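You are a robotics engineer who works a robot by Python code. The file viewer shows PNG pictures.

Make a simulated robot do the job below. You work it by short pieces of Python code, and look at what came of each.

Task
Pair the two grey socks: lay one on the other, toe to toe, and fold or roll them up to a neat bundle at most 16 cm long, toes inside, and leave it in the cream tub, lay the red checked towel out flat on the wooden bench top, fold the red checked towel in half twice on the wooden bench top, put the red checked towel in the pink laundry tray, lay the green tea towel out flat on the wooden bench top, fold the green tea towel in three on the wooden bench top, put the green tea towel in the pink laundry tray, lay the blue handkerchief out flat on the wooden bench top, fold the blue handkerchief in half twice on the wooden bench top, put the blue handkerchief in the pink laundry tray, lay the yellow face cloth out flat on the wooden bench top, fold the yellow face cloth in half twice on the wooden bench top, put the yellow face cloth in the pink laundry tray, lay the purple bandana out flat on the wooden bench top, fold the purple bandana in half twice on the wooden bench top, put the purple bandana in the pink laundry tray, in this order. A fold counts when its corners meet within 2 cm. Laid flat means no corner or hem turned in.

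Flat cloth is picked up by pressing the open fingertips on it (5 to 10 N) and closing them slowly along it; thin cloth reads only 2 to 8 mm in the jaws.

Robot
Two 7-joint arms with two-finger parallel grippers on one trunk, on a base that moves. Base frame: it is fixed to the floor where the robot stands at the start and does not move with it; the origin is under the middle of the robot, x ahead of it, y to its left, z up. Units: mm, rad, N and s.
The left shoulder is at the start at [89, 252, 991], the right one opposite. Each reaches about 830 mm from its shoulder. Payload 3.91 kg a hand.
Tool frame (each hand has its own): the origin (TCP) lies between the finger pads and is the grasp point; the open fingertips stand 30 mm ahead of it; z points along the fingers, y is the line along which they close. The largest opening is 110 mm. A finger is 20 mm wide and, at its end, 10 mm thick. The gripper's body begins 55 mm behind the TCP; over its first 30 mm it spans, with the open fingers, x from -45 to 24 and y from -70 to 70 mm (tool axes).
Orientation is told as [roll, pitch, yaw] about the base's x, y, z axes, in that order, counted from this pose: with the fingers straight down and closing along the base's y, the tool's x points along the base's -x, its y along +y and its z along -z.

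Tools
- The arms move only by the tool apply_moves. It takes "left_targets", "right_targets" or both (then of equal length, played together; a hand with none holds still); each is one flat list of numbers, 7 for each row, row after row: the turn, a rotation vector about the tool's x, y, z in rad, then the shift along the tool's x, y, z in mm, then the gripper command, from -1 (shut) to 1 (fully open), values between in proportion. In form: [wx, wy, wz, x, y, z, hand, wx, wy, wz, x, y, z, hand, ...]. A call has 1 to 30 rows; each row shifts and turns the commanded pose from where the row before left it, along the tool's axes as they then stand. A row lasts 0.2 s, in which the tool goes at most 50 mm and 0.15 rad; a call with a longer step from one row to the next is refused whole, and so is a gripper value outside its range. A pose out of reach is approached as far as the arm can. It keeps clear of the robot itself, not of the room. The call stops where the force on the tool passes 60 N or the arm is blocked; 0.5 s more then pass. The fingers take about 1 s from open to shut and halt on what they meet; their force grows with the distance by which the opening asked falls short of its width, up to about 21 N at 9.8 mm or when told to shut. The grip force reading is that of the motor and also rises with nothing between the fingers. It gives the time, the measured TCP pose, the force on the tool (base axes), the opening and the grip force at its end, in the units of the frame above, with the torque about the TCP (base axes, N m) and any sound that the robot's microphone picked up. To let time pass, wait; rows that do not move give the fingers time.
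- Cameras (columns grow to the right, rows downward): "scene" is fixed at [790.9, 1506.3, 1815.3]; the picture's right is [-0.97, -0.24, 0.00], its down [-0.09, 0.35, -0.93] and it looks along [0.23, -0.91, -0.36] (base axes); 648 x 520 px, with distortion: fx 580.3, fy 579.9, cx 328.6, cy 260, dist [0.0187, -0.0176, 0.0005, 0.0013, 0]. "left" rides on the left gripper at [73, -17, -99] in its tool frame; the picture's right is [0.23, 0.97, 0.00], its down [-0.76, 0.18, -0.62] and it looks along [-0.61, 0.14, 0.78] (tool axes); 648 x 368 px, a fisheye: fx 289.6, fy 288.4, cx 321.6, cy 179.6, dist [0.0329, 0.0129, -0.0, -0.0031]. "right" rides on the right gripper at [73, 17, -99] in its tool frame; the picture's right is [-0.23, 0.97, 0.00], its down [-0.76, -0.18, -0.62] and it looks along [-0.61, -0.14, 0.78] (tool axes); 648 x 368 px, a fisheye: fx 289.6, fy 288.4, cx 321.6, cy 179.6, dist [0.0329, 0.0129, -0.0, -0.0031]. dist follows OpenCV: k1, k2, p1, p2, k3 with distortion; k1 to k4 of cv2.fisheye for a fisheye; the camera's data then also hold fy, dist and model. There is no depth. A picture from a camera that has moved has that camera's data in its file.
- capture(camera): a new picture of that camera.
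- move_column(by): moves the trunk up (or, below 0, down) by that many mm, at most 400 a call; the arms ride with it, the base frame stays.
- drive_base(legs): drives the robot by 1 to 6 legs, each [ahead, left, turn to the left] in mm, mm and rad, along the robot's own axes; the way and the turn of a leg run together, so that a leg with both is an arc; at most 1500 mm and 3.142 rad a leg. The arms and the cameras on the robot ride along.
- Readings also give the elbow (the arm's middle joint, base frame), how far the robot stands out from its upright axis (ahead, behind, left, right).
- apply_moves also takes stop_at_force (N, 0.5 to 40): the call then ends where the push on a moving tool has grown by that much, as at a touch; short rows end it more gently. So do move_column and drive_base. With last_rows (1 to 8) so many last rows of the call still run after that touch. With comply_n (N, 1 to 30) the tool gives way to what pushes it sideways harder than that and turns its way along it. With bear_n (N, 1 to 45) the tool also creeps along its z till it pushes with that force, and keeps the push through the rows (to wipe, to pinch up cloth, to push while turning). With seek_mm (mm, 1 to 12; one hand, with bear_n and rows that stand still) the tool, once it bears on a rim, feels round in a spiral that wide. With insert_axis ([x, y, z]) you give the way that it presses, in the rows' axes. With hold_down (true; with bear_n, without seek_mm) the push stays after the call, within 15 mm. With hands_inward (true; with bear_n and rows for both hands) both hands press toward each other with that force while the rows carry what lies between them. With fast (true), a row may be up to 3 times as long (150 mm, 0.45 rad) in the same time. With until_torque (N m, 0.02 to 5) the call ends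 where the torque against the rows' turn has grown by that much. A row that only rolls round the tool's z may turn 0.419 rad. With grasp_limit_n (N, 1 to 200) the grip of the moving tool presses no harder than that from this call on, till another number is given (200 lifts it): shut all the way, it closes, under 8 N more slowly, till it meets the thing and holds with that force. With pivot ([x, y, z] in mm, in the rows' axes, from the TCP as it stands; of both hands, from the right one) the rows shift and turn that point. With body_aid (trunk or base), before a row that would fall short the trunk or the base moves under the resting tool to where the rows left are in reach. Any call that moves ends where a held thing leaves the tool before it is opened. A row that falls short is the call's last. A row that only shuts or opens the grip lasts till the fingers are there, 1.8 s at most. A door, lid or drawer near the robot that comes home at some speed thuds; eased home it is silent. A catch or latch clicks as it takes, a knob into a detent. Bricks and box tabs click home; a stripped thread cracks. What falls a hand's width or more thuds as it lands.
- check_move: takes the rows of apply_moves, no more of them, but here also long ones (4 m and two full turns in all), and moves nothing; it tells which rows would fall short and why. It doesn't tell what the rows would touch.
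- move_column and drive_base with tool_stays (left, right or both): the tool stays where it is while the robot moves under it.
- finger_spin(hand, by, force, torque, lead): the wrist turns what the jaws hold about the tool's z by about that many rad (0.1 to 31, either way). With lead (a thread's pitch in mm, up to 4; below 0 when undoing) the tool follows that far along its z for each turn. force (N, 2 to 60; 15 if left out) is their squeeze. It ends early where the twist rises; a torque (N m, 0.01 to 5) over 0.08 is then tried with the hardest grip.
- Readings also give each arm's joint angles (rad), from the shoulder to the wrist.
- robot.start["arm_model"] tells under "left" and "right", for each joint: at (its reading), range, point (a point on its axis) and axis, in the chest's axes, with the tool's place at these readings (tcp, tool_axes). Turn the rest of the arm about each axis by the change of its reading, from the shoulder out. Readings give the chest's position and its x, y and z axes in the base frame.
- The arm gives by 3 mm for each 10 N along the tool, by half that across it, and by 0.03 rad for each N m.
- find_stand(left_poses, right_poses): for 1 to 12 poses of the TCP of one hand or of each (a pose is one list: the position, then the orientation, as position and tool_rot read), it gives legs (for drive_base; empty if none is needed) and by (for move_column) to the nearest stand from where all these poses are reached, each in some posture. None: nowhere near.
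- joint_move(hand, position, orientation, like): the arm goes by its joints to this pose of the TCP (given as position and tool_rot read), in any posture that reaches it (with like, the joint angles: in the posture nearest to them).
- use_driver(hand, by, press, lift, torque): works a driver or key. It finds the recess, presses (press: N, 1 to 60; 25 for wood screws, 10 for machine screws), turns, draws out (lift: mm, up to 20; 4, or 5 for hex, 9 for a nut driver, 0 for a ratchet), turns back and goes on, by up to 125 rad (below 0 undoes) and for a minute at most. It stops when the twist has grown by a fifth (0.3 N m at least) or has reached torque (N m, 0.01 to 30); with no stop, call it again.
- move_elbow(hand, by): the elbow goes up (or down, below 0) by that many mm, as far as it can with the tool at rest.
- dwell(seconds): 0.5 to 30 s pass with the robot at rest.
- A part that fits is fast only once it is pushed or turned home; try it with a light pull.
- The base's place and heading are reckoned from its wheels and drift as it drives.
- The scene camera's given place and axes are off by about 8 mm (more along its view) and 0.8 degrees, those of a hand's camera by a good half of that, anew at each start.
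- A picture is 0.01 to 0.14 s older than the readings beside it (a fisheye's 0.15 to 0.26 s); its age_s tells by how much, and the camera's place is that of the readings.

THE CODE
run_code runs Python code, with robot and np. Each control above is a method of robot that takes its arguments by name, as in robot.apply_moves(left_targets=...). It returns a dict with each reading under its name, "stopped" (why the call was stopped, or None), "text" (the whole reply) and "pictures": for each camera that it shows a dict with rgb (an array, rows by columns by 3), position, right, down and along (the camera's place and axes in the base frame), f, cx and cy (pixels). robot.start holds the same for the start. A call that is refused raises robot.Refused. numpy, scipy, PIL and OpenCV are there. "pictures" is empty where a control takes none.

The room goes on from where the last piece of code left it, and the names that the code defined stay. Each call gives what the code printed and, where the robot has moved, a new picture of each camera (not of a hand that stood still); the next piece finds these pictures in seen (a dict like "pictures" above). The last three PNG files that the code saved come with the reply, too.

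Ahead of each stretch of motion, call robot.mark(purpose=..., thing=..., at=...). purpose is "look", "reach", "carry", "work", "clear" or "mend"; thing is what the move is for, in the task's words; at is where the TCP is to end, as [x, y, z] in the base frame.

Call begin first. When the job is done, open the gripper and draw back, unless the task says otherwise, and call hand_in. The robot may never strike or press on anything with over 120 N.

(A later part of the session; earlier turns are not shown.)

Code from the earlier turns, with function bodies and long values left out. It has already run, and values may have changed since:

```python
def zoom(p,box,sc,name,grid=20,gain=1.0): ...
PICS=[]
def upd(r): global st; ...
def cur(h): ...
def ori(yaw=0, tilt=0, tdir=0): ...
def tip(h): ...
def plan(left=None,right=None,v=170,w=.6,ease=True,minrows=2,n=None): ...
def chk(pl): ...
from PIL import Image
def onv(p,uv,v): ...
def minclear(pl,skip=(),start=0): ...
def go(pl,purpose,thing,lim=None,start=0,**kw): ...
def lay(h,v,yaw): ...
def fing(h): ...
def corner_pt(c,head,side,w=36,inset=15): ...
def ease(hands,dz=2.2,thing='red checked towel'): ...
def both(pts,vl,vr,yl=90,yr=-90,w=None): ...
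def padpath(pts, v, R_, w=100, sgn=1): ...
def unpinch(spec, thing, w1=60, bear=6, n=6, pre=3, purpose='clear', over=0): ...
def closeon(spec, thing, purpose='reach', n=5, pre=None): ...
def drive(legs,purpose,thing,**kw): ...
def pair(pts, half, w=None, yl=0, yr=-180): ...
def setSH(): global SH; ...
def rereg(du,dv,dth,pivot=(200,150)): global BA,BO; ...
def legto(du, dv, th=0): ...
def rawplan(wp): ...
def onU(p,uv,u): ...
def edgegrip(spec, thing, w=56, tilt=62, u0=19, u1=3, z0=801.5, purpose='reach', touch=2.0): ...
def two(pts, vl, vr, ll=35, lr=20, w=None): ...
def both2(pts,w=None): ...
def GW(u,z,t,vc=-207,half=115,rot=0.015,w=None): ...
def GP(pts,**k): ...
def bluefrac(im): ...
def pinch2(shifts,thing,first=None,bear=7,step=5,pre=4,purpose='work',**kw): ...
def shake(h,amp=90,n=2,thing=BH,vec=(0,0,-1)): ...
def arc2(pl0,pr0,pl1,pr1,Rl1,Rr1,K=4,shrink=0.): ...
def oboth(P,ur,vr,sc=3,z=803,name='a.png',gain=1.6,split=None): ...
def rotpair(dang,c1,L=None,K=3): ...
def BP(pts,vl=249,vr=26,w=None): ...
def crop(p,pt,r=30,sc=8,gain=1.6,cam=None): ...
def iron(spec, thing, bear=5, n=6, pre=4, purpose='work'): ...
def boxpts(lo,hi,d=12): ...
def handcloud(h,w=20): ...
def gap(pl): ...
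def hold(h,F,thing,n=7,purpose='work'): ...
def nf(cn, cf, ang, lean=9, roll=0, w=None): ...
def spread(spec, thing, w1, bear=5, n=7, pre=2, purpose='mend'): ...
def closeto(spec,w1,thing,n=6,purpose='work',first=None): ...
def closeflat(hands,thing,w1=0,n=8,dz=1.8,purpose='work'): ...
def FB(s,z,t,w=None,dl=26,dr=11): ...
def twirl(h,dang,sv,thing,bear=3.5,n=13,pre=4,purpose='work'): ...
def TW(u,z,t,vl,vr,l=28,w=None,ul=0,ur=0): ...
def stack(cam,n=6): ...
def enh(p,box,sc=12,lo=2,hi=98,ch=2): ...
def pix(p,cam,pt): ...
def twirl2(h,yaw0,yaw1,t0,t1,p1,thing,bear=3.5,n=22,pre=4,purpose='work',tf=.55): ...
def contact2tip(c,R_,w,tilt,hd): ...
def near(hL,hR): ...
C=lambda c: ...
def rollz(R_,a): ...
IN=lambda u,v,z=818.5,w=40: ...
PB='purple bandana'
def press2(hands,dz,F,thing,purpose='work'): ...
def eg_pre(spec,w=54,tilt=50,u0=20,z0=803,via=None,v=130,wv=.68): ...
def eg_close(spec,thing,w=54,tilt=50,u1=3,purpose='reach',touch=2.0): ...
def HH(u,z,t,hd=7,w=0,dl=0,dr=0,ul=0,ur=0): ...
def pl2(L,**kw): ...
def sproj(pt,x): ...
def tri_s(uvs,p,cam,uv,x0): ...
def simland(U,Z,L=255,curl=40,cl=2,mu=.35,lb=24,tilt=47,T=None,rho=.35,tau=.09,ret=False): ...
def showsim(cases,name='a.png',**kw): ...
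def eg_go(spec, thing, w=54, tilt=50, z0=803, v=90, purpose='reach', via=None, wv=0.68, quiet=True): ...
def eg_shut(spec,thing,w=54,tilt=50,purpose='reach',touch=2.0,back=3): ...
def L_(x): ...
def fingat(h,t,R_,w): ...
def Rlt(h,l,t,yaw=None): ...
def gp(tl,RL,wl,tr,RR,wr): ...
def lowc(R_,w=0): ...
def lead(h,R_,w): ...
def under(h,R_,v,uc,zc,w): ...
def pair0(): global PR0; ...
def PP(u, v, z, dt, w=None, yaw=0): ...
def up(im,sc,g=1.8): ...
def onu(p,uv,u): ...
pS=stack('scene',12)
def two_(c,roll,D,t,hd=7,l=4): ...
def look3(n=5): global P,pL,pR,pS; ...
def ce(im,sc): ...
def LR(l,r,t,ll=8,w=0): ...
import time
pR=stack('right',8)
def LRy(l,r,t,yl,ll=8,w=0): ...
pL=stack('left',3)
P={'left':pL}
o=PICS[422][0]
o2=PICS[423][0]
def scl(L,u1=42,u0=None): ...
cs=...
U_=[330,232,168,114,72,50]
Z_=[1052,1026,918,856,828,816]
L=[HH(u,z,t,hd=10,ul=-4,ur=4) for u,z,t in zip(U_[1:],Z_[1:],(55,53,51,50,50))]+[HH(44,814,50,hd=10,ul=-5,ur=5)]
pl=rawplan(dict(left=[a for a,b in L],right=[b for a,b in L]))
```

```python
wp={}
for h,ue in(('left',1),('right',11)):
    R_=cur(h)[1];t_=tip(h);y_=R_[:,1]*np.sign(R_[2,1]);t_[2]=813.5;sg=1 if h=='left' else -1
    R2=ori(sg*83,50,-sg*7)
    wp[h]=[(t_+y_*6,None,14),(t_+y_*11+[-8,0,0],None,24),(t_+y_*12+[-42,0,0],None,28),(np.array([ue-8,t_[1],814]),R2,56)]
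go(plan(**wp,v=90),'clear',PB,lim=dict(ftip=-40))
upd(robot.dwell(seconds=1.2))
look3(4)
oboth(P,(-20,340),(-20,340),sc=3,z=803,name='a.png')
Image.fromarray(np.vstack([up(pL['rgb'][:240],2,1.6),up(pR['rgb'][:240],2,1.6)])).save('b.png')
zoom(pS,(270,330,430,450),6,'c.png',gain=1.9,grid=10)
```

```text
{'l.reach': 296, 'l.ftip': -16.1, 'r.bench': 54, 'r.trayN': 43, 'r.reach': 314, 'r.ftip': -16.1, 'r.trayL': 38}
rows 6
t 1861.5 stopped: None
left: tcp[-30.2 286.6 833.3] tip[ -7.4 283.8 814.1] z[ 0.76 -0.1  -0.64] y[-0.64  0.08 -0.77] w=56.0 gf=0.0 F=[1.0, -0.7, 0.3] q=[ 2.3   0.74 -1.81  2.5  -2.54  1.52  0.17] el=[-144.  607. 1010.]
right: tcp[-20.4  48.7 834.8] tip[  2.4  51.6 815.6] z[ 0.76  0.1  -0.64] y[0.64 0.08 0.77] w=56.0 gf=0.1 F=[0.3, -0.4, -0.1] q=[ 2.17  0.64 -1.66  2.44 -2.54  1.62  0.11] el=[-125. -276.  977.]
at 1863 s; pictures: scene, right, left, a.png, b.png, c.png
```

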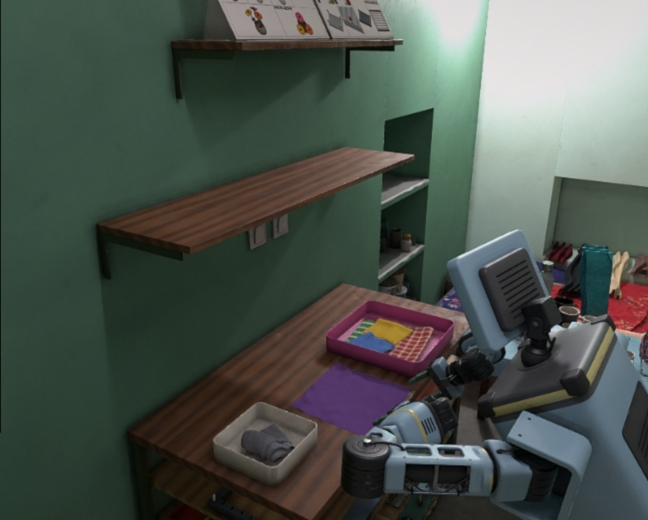

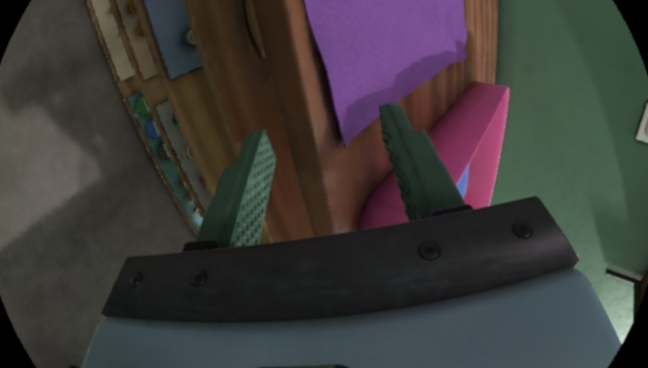

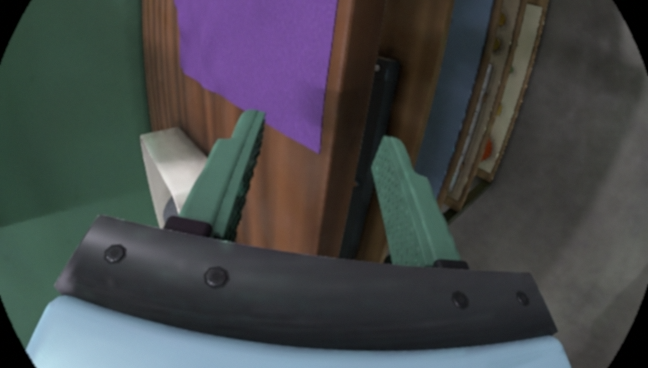

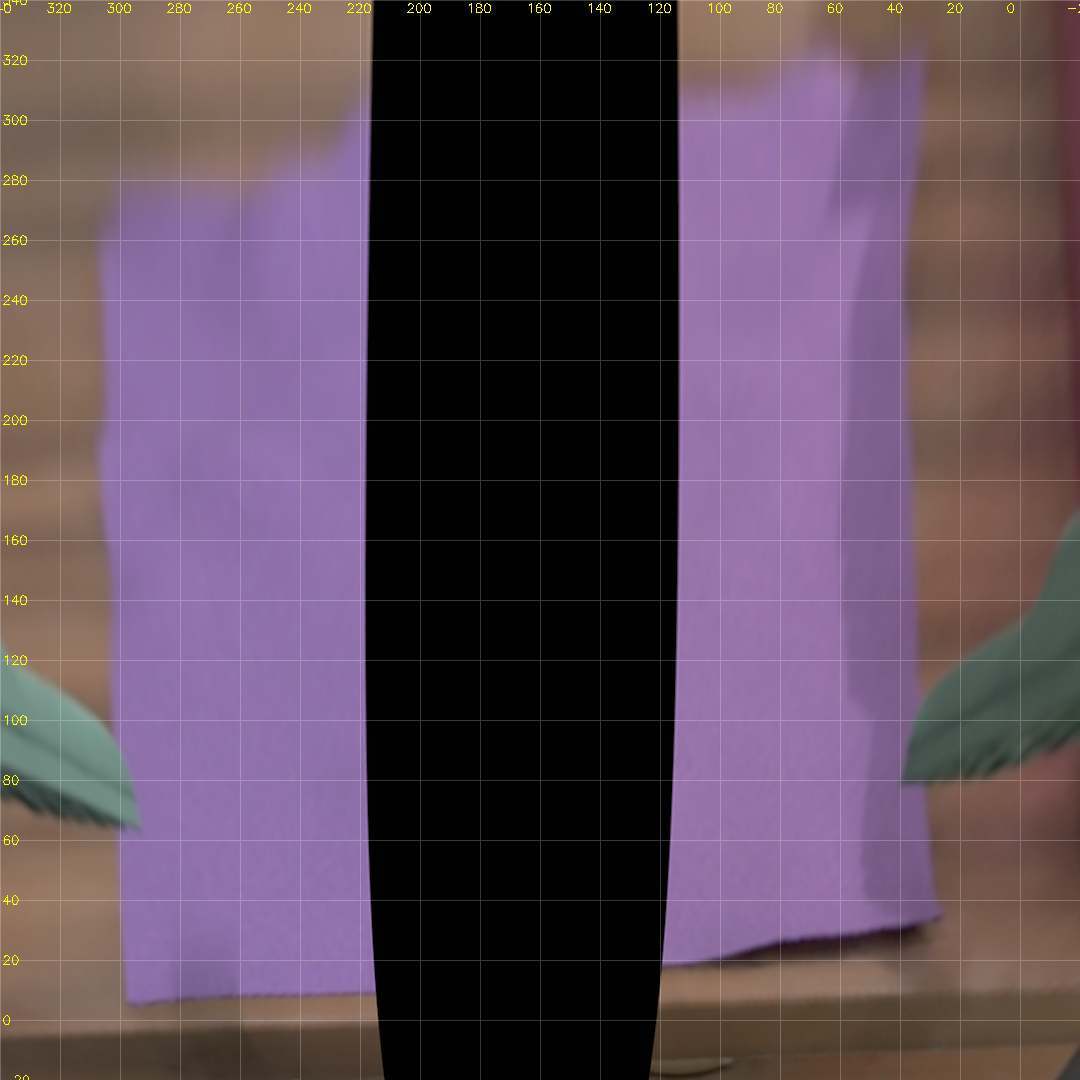

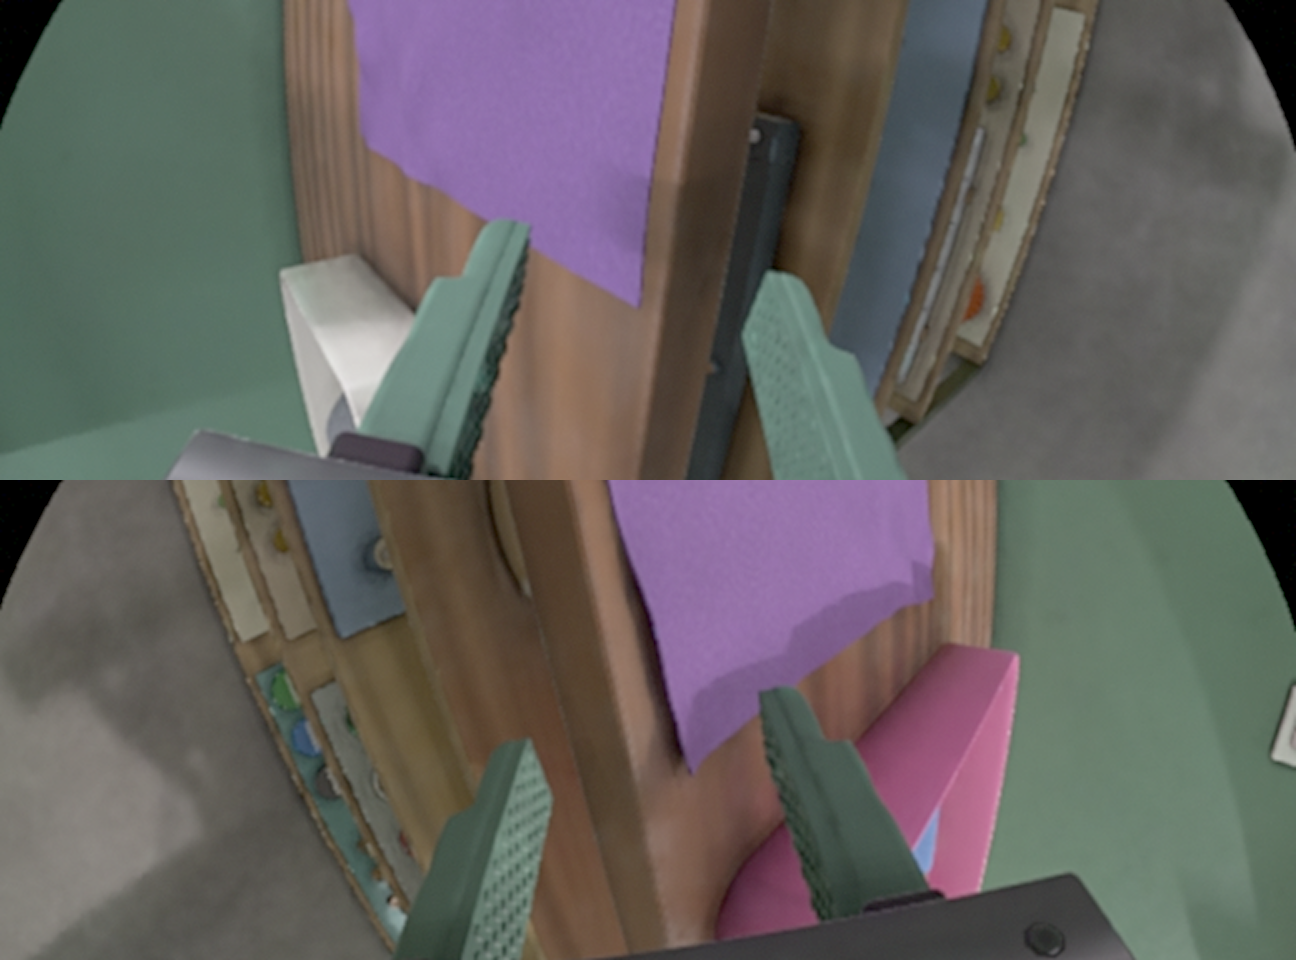

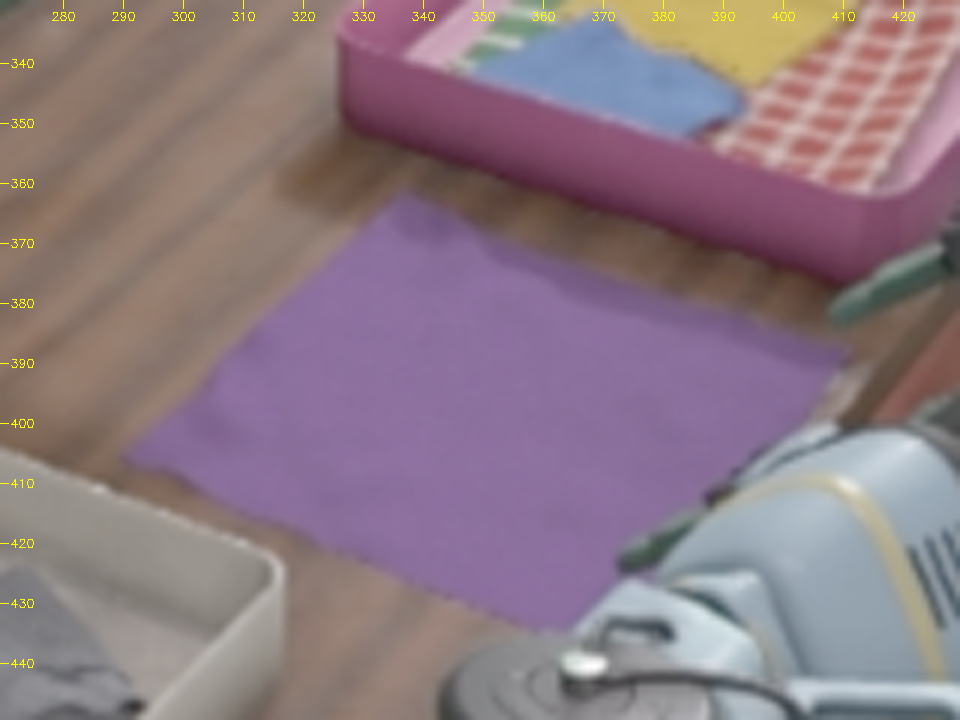

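```python
spec={'left':(282,-7,-2,25),'right':(47,7,10,43)}
eg_go(spec,PB,w=62);eg_shut(spec,PB,w=62)
look3(3)
oboth(P,(-40,320),(-20,340),sc=3,z=803,name='a.png')
Image.fromarray(np.vstack([up(pL['rgb'][:240,140:520],3,1.6),up(pR['rgb'][:240,140:520],3,1.6)])).save('b.png')
```

```text
{'l.reach': 268, 'l.ftip': -48.2, 'r.reach': 293, 'r.ftip': -48.2, 'r.trayN': 48, 'r.trayL': 44}
t 1865.4 stopped: stopped in row 3 (left hand): the force on the tool changed by as much as was asked; the commanded pose now lies on the row's line, as far along as the tool got
left: tcp[-18.8 286.4 797.6] tip[  4.  283.7 778.3] z[ 0.76 -0.09 -0.64] y[-0.64  0.08 -0.77] w=61.9 gf=0.0 F=[0.4, -0.6, 2.1] q=[ 2.22  0.73 -1.86  2.44 -2.66  1.48  0.17] el=[-143.  606.  981.]
right: tcp[ -0.2  40.4 804.3] tip[ 22.7  43.3 785.1] z[ 0.76  0.09 -0.64] y[0.63 0.08 0.77] w=61.9 gf=0.1 F=[1.1, -0.5, 0.5] q=[ 2.13  0.68 -1.73  2.37 -2.64  1.52  0.09] el=[-131. -282.  961.]
t 1866.9 stopped: stopped in row 3 (right hand): the force on the tool changed by as much as was asked; the commanded pose now lies on the row's line, as far along as the tool got
left: tcp[-18.8 286.4 797.7] tip[  4.  283.7 778.4] z[ 0.76 -0.09 -0.64] y[-0.64  0.08 -0.77] w=61.9 gf=0.3 F=[-0.1, 0.1, 0.3] q=[ 2.22  0.73 -1.86  2.44 -2.66  1.48  0.17] el=[-144.  606.  984.]
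right: tcp[  0.2  42.  796.2] tip[ 23.1  44.9 777. ] z[ 0.76  0.09 -0.64] y[0.63 0.08 0.77] w=62.1 gf=0.3 F=[-0.1, 0.2, 0.2] q=[ 2.11  0.67 -1.74  2.36 -2.66  1.52  0.09] el=[-132. -283.  956.]
t 1868.8 stopped: None
left: tcp[-28.7 285.4 823.8] tip[ -5.9 282.8 804.5] z[ 0.76 -0.09 -0.64] y[-0.64  0.08 -0.76] w=1.9 gf=12.1 F=[-0.2, -1.1, -0.8] q=[ 2.26  0.73 -1.81  2.49 -2.57  1.53  0.17] el=[-145.  605.  997.]
right: tcp[-18.8  42.7 822.5] tip[  4.1  45.5 803.4] z[ 0.76  0.09 -0.64] y[0.63 0.08 0.77] w=2.0 gf=21.6 F=[1.4, -0.3, 1.1] q=[ 2.15  0.66 -1.69  2.44 -2.59  1.6   0.1 ] el=[-128. -280.  969.]
at 1869 s; pictures: scene, right, left, a.png, b.png
```

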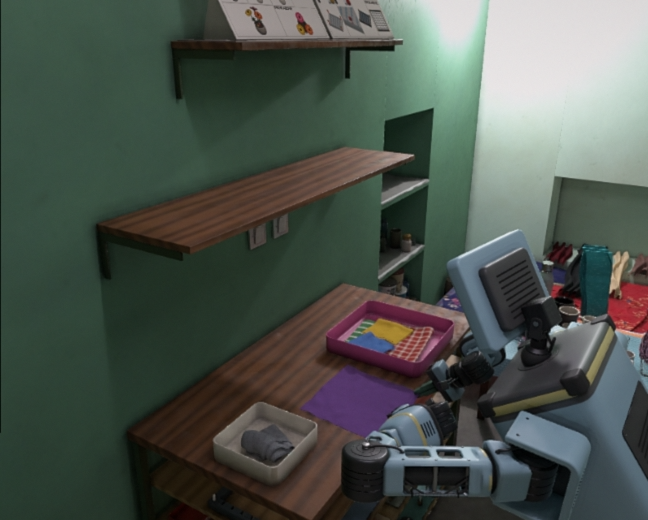

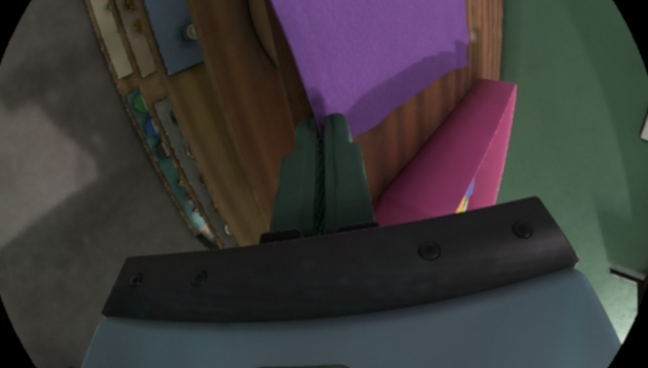

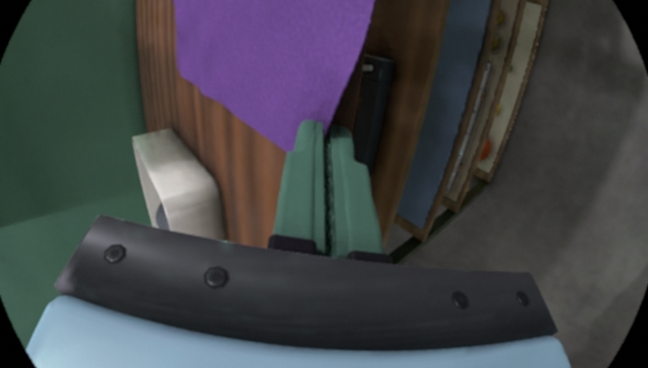

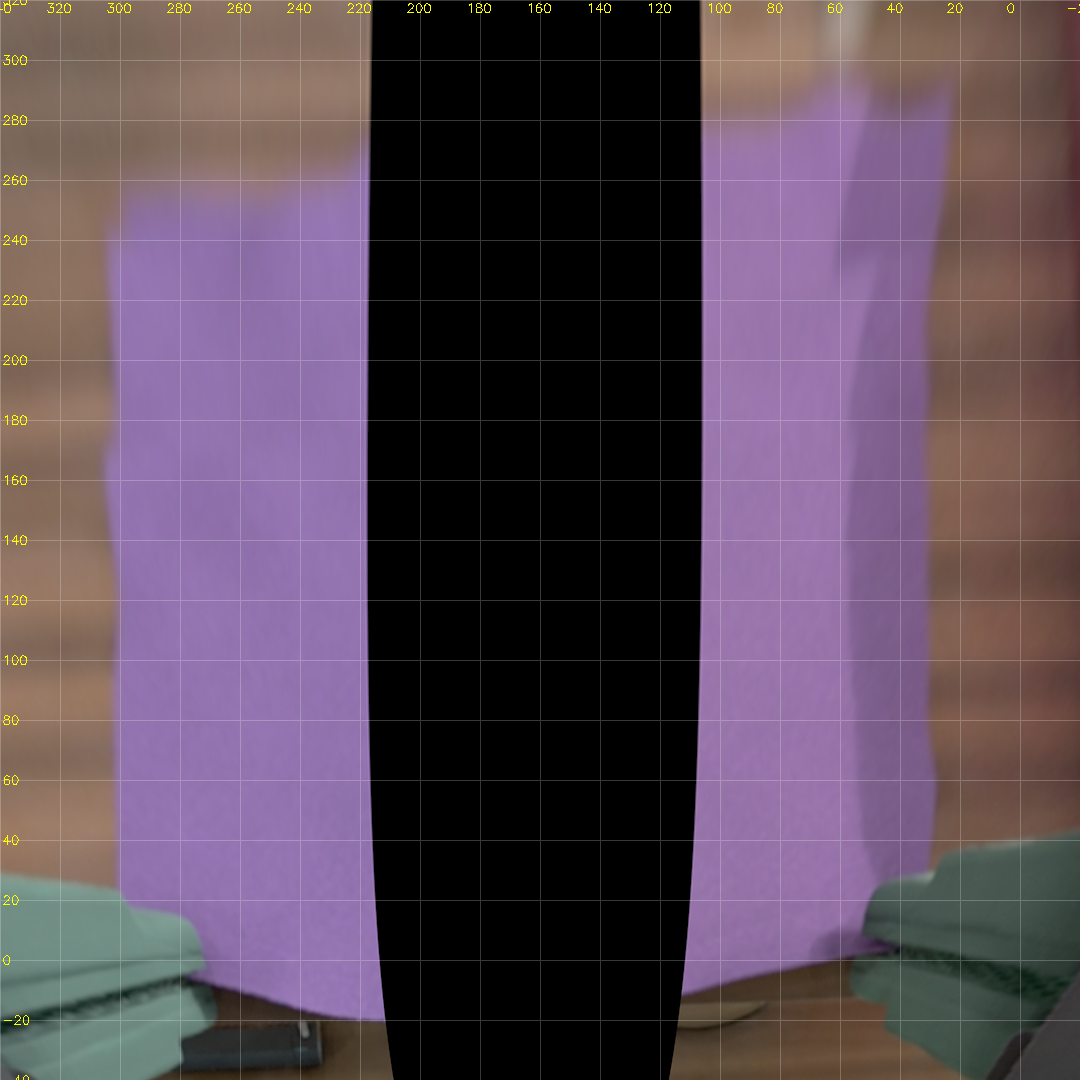

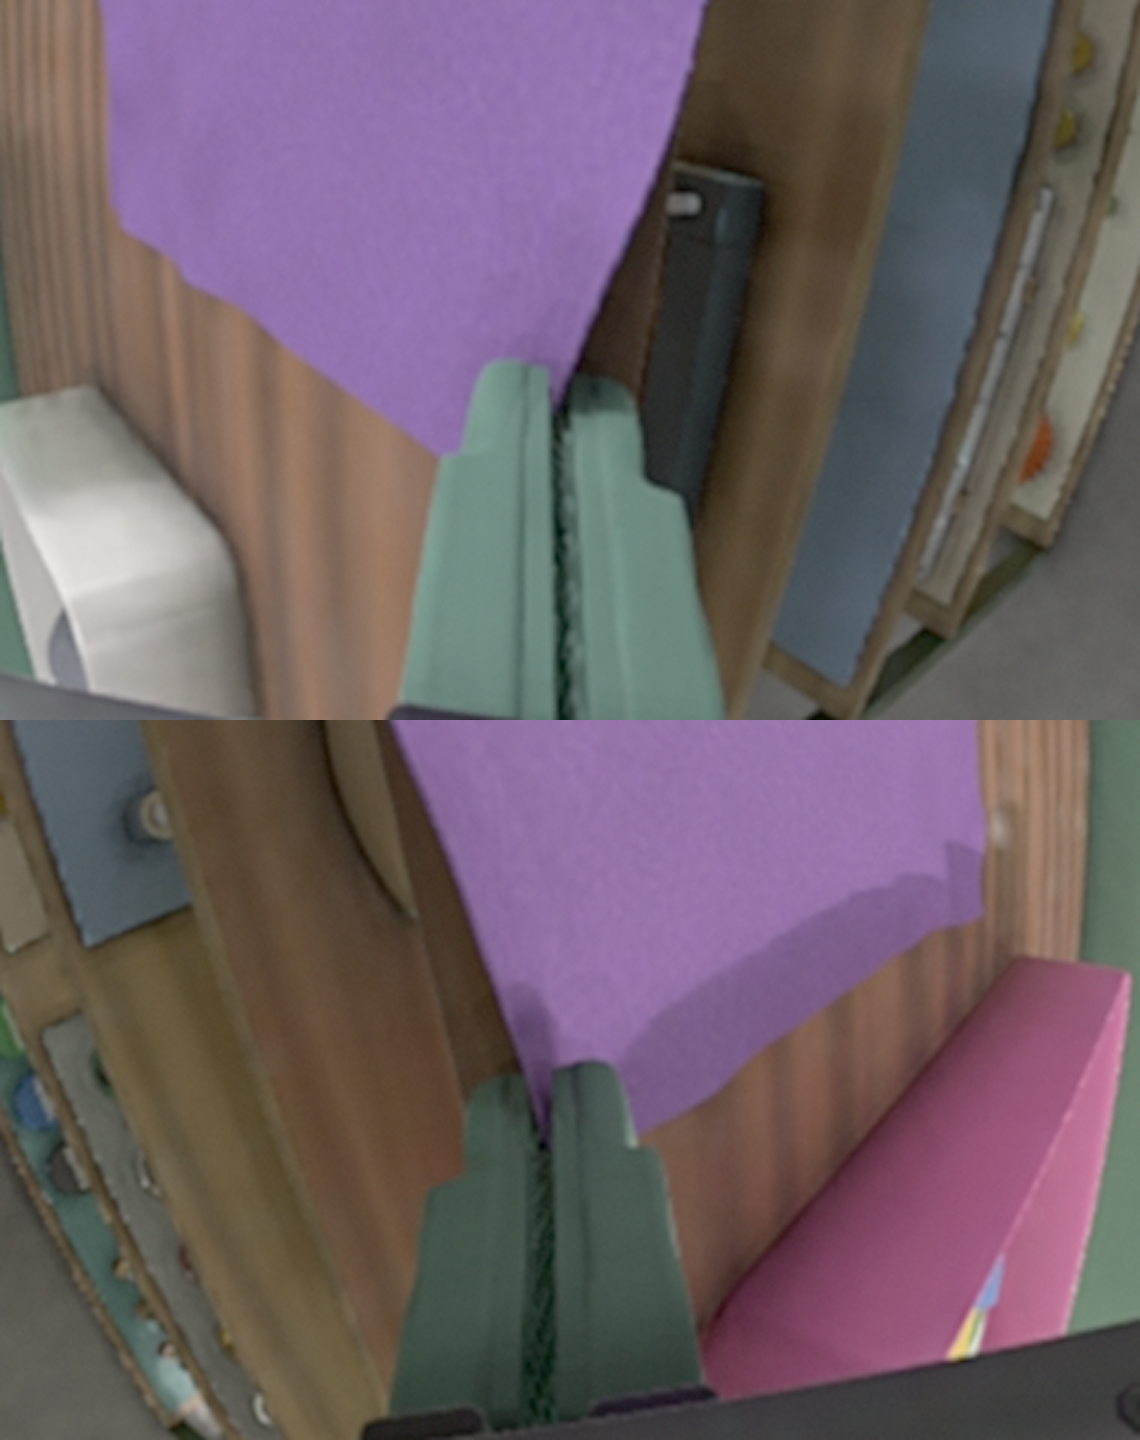

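```python
vl,vr=282.8,45.5
pl=pl2([HH(15,828,47,ur=10),TW(50,861,36,vl,vr,l=5.5,w=0,ur=10),TW(85,890,24,vl,vr,l=5.5,w=0,ur=10),TW(113,901,14,vl,vr,l=5.5,w=0,ur=10)],v=130)
print(gap(pl),np.linalg.norm(pl['path']['left'][0]-pl['path']['right'][0],axis=1).round())
go(pl,'work',PB,lim=dict(ftip=-10),quiet=True)
drive([legto(-100,0)],'work',PB,tool_stays='both')
look3(4)
oboth(P,(60,320),(-20,340),sc=3,z=803,name='a.png')
Image.fromarray(np.vstack([up(pL['rgb'][:260,60:560],2.5,1.6),up(pR['rgb'][:260,100:600],2.5,1.6)])).save('b.png')
```

```text
[59, 59, 63, 70, 70, 69, 69, 69] [237. 238. 238. 238. 238. 238. 238. 238.]
{'l.reach': 491, 'l.ftip': 1.2, 'r.reach': 504, 'r.ftip': 0.4, 'r.trayL': 52}
base offset [-107.1    1.4] heading -0.006 dz 0
t 1874.0 stopped: None
left: tcp[103.7 285.1 929.7] tip[111.  282.3 900.7] z[ 0.24 -0.09 -0.97] y[-0.97  0.   -0.25] w=1.9 gf=12.6 F=[0.1, 1.0, -0.8] q=[ 2.5   0.7  -1.53  2.04 -1.48  1.53 -0.24] el=[ -33.  594. 1073.]
right: tcp[117.9  44.6 929.6] tip[124.9  47.5 900.6] z[ 0.23  0.1  -0.97] y[ 0.97 -0.    0.23] w=1.7 gf=21.2 F=[-0.1, 0.0, 1.2] q=[ 2.36  0.59 -1.37  1.95 -1.56  1.64 -0.22] el=[ -11. -263. 1042.]
at 1875 s; pictures: scene, right, left, a.png, b.png
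```

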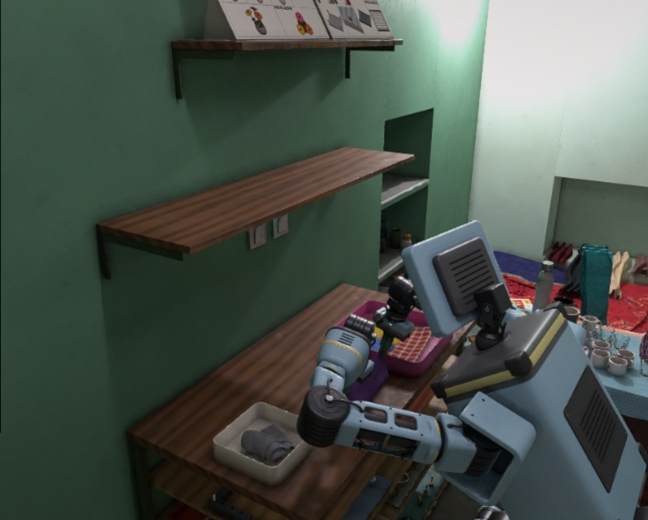

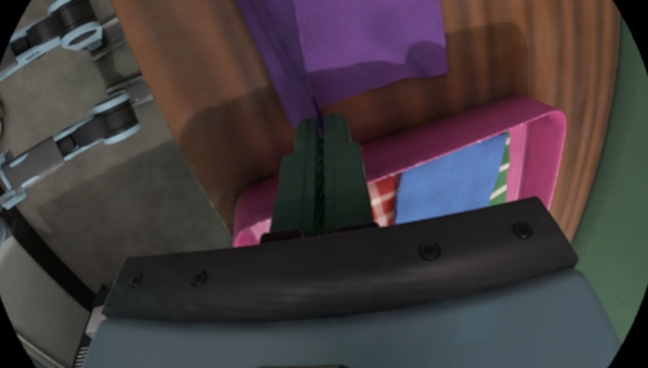

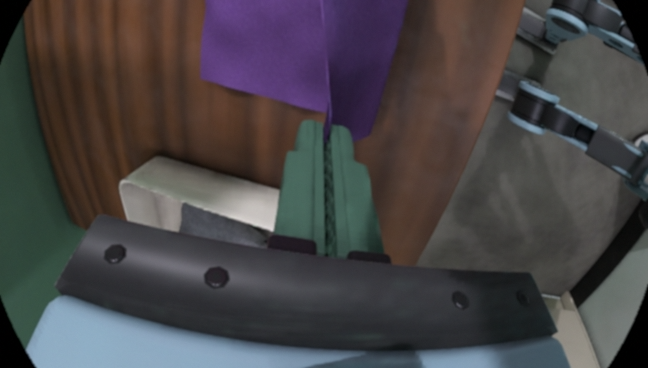

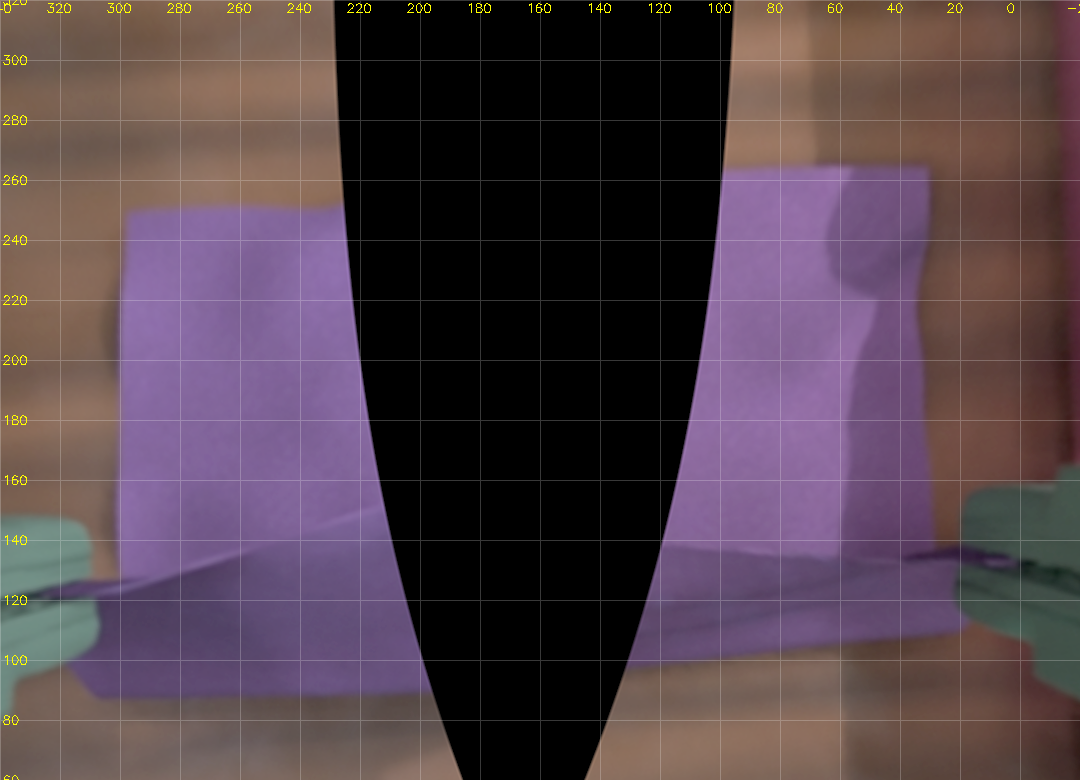

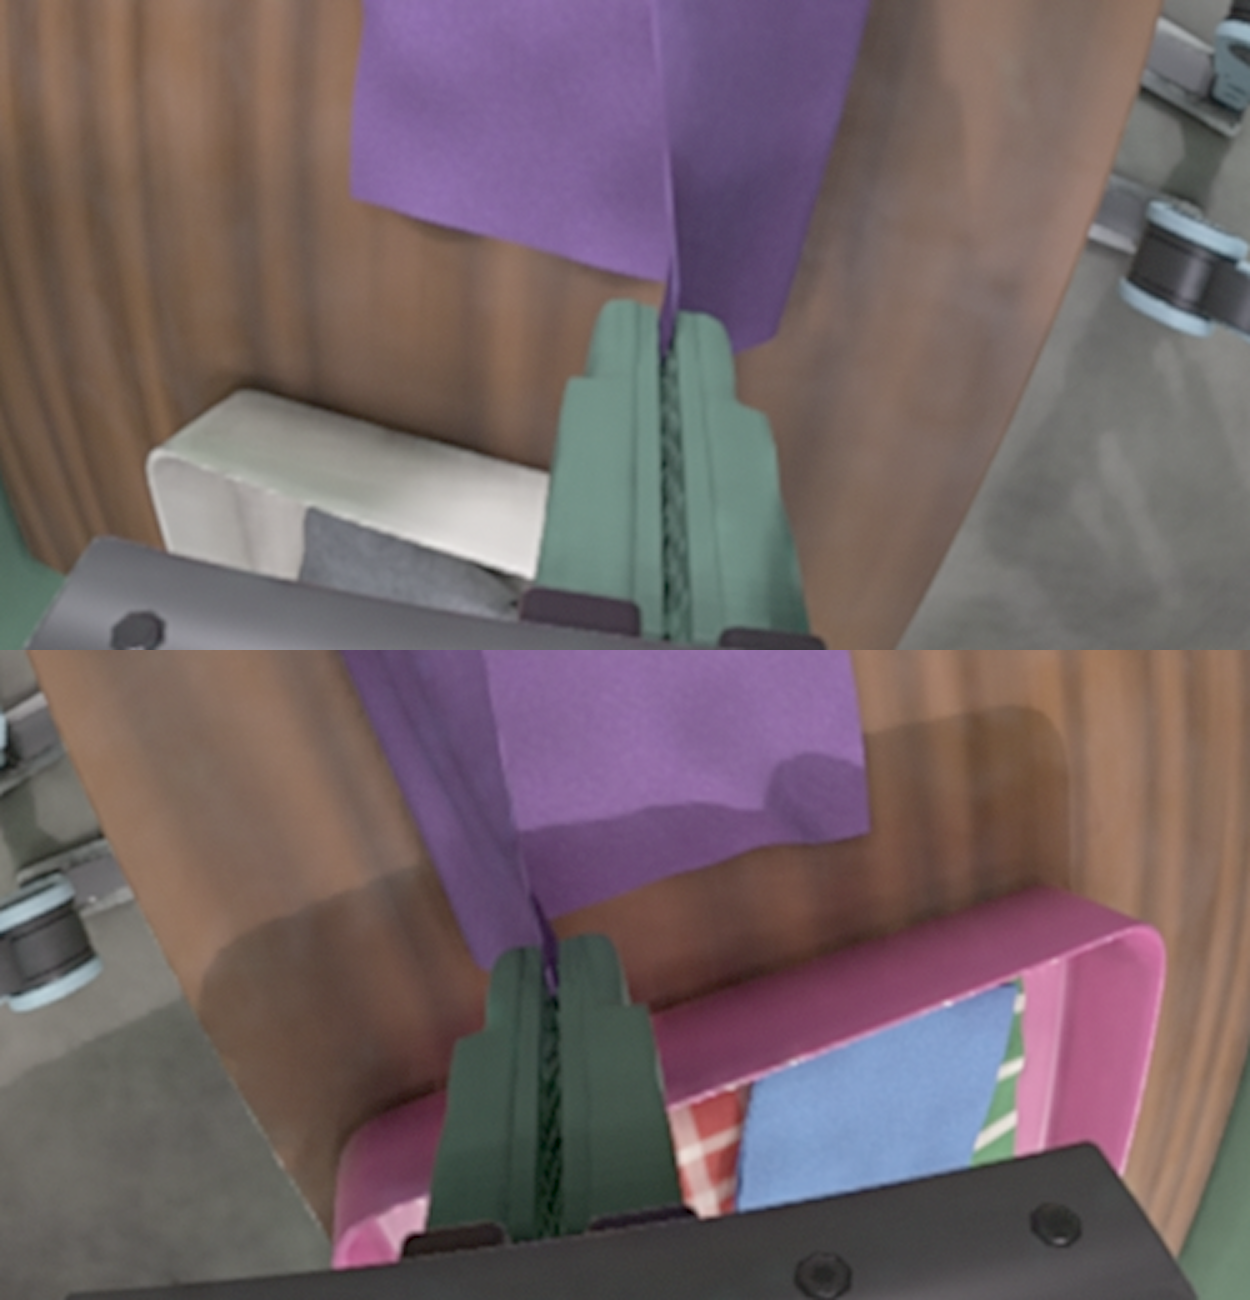

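```python
vl,vr=282.5,46
pl=pl2([TW(146,882,2,vl,vr,l=5.5,w=0,ur=12),TW(186,848,-12,vl,vr,l=5.5,w=0,ur=12),TW(214,823,-21,vl,vr,l=5.5,w=0,ur=12)],v=110)
go(pl,'work',PB)
look3(4)
oboth(P,(60,320),(-20,340),sc=3,z=803,name='a.png')
Image.fromarray(np.vstack([up(pL['rgb'][:260,160:640],2.5,1.6),up(pR['rgb'][:260,0:480],2.5,1.6)])).save('b.png')
zoom(pS,(280,330,420,450),6,'c.png',gain=1.9,grid=10)
```

```text
{'l.reach': 596, 'l.ftip': 17.5, 'l.tub': 14, 'r.reach': 616, 'r.ftip': 17.5, 'r.trayL': 17}
rows 8
t 1876.6 stopped: None
left: tcp[224.5 284.8 850.8] tip[213.8 281.8 822.9] z[-0.36 -0.1  -0.93] y[-0.93  0.    0.36] w=1.9 gf=12.4 F=[0.0, 0.0, -0.6] q=[ 2.27  0.29 -1.59  0.94 -1.21  1.83 -0.85] el=[  28.  468. 1015.]
right: tcp[234.8  42.  849.6] tip[224.2  44.9 821.7] z[-0.35  0.1  -0.93] y[ 0.93  0.   -0.36] w=1.7 gf=21.2 F=[0.0, 0.2, 0.5] q=[ 2.22  0.17 -1.45  0.79 -1.34  1.9  -0.87] el=[  37. -126. 1001.]
at 1877 s; pictures: scene, right, left, a.png, b.png, c.png
```

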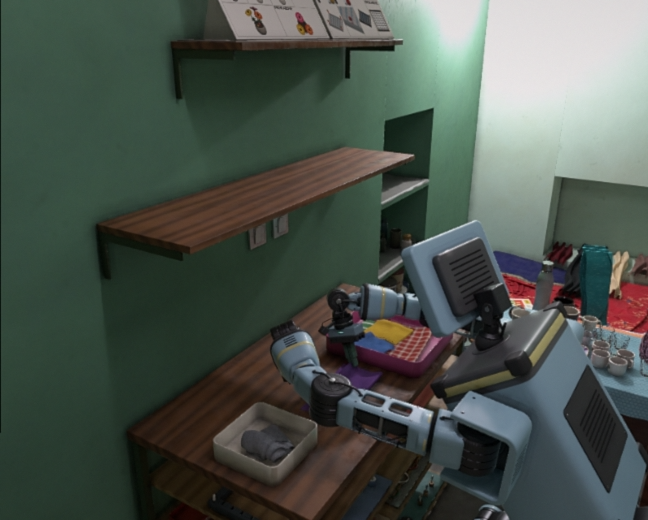

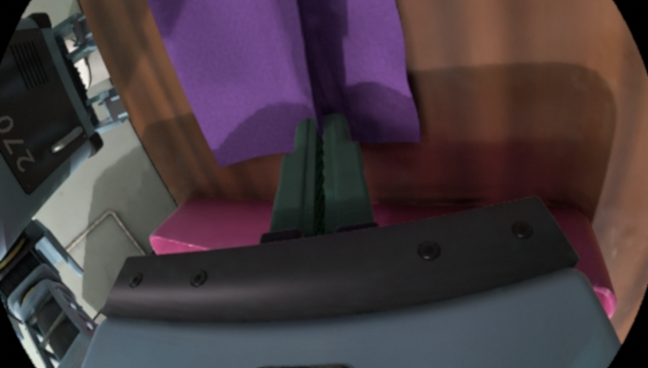

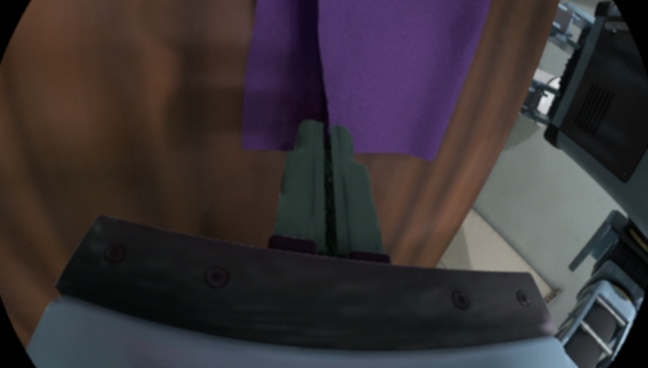

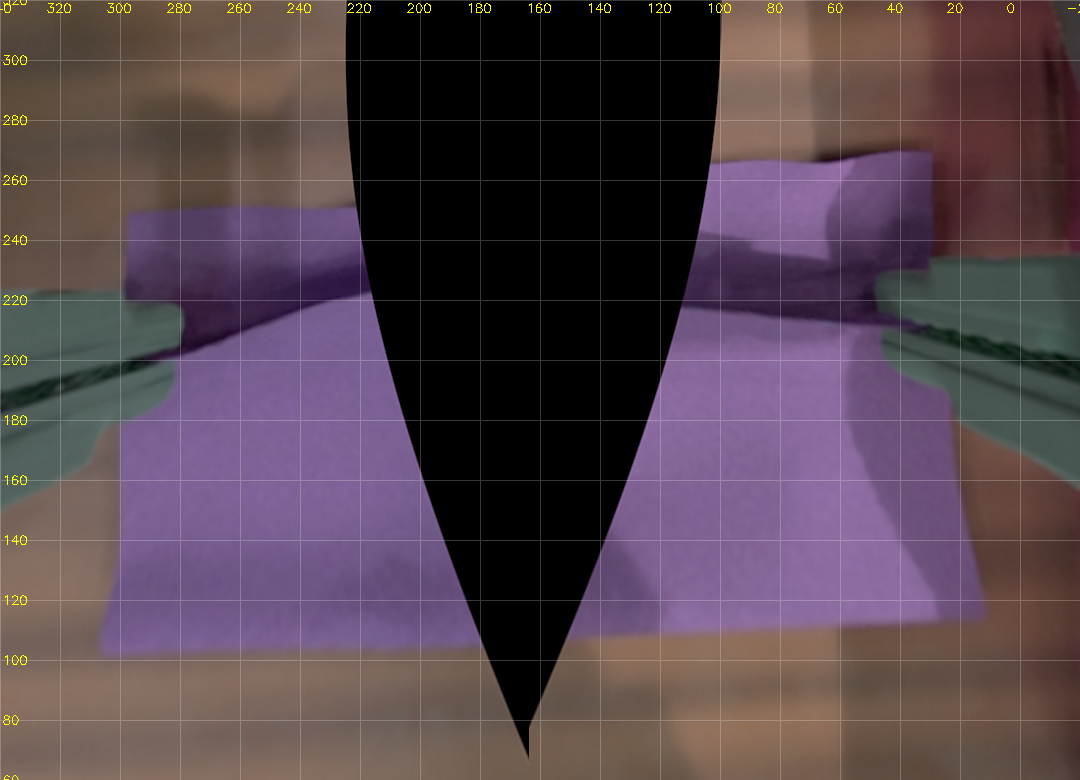

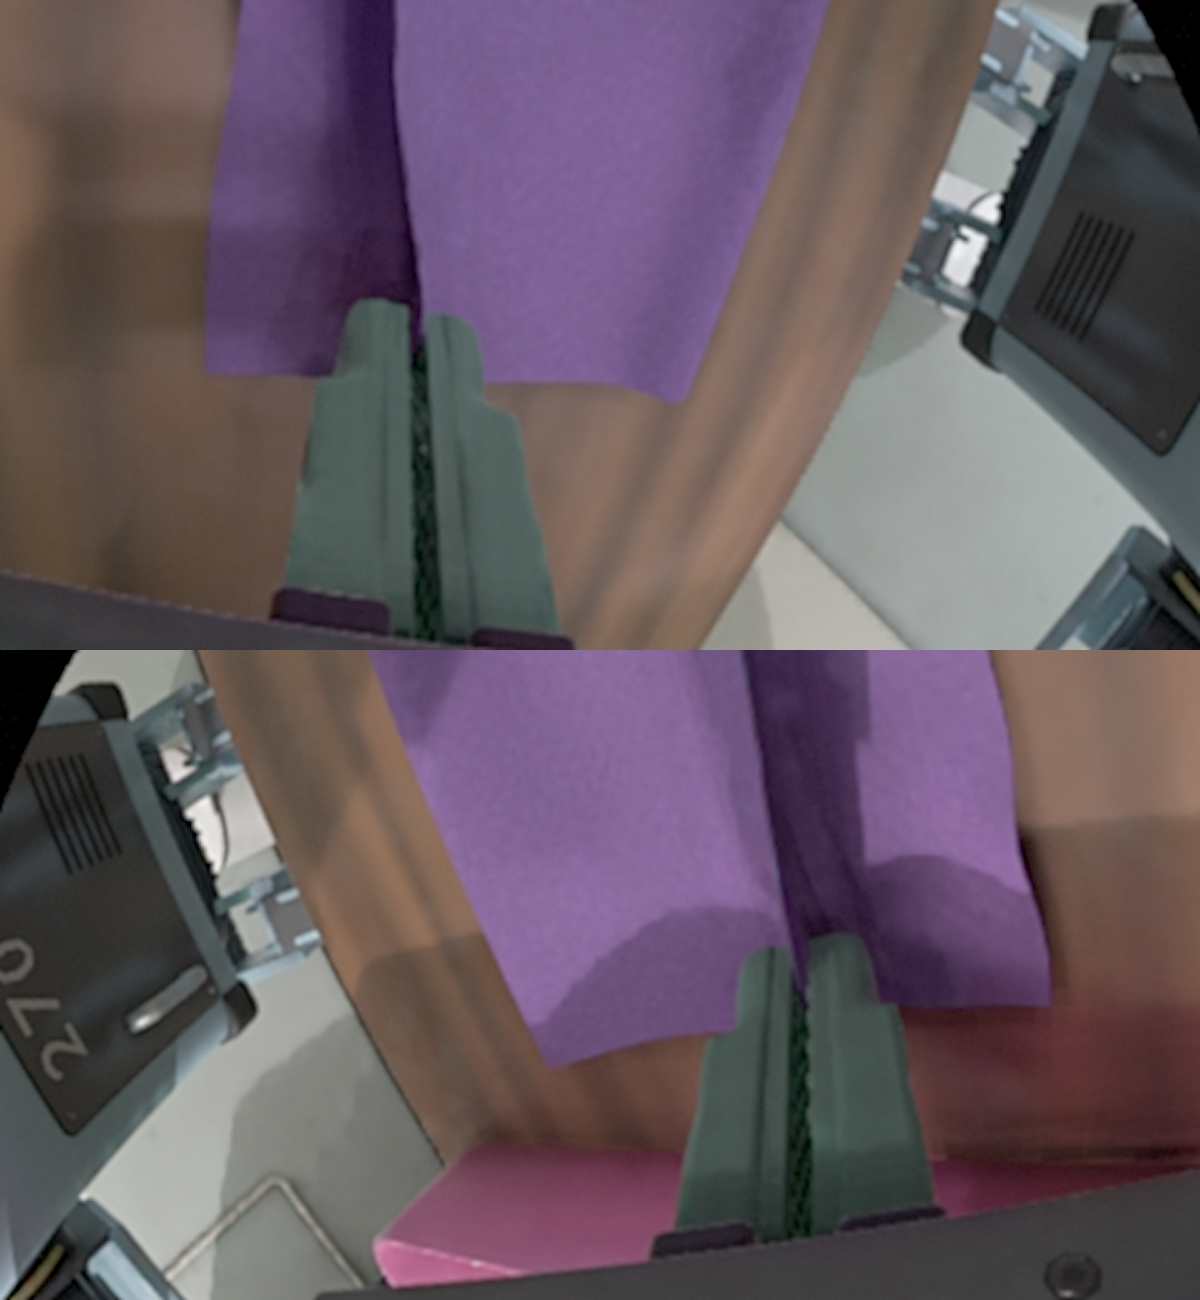

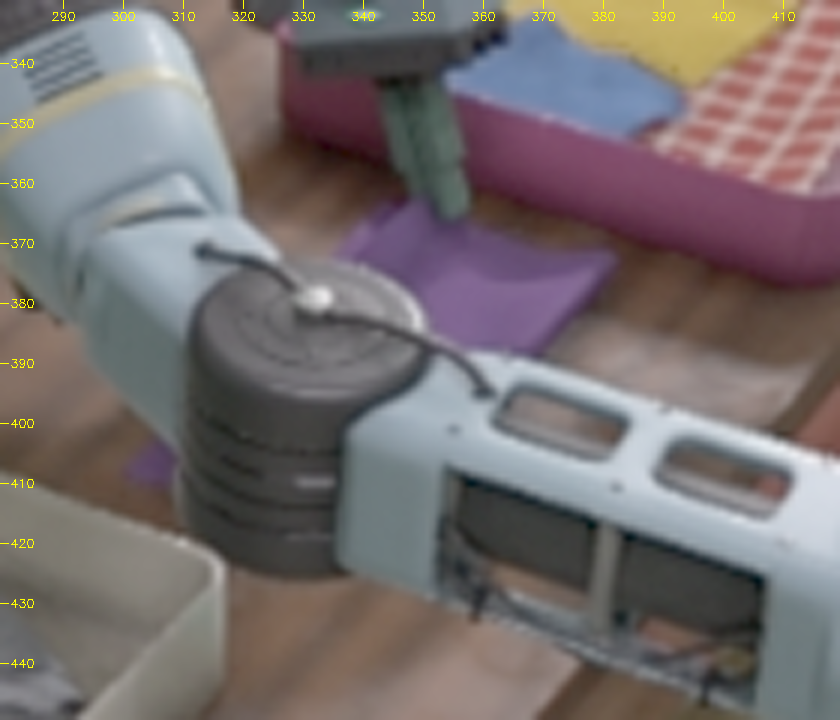

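```python
VL,VR=281.5,46
pl=pl2([TW(229,814.5,-20,VL,VR,l=5.5,w=0,ur=13)],v=60)
go(pl,'work',PB,quiet=True,lim=dict(reach=640))
pl=pl2([TW(231,816,-19,VL,VR,l=5.5,w=16,ur=13),TW(238,819.5,-17,VL,VR,l=5.5,w=28,ur=13),TW(252,836,-11,VL,VR,l=5.5,w=32,ur=11),TW(244,885,-1,VL-3,VR-2,l=7,w=40,ur=8)],v=90)
go(pl,'clear',PB,lim=dict(reach=640))
look3(5)
oboth(P,(80,320),(-20,340),sc=3.4,z=804,name='a.png')
Image.fromarray(np.vstack([up(pL['rgb'][:200,200:560],3.3,1.6),up(pR['rgb'][:200,100:460],3.3,1.6)])).save('b.png')
zoom(pS,(280,330,420,450),6,'c.png',gain=1.9,grid=10)
```

```text
{'l.reach': 607, 'l.ftip': 9.2, 'l.tub': 14, 'r.reach': 628, 'r.ftip': 9.2, 'r.trayL': 12, 'r.trayF': 52}
{'l.reach': 607, 'l.ftip': 8.5, 'l.tub': 14, 'r.reach': 627, 'r.ftip': 8.5, 'r.trayL': 13, 'r.trayF': 51}
rows 7
t 1880.3 stopped: None
left: tcp[243.9 283.5 914.2] tip[243.6 279.9 884.4] z[-0.01 -0.12 -0.99] y[-1.   -0.    0.01] w=40.5 gf=0.0 F=[0.7, 0.1, -0.4] q=[ 2.42  0.4  -1.59  1.2  -1.32  1.63 -0.75] el=[  15.  505. 1057.]
right: tcp[251.7  40.2 915.9] tip[251.5  43.9 886.1] z[-0.01  0.12 -0.99] y[ 1.   -0.   -0.01] w=39.3 gf=0.0 F=[0.8, 0.0, 0.8] q=[ 2.33  0.32 -1.42  1.11 -1.45  1.71 -0.74] el=[  27. -179. 1035.]
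at 1880 s; pictures: scene, right, left, a.png, b.png, c.png
```

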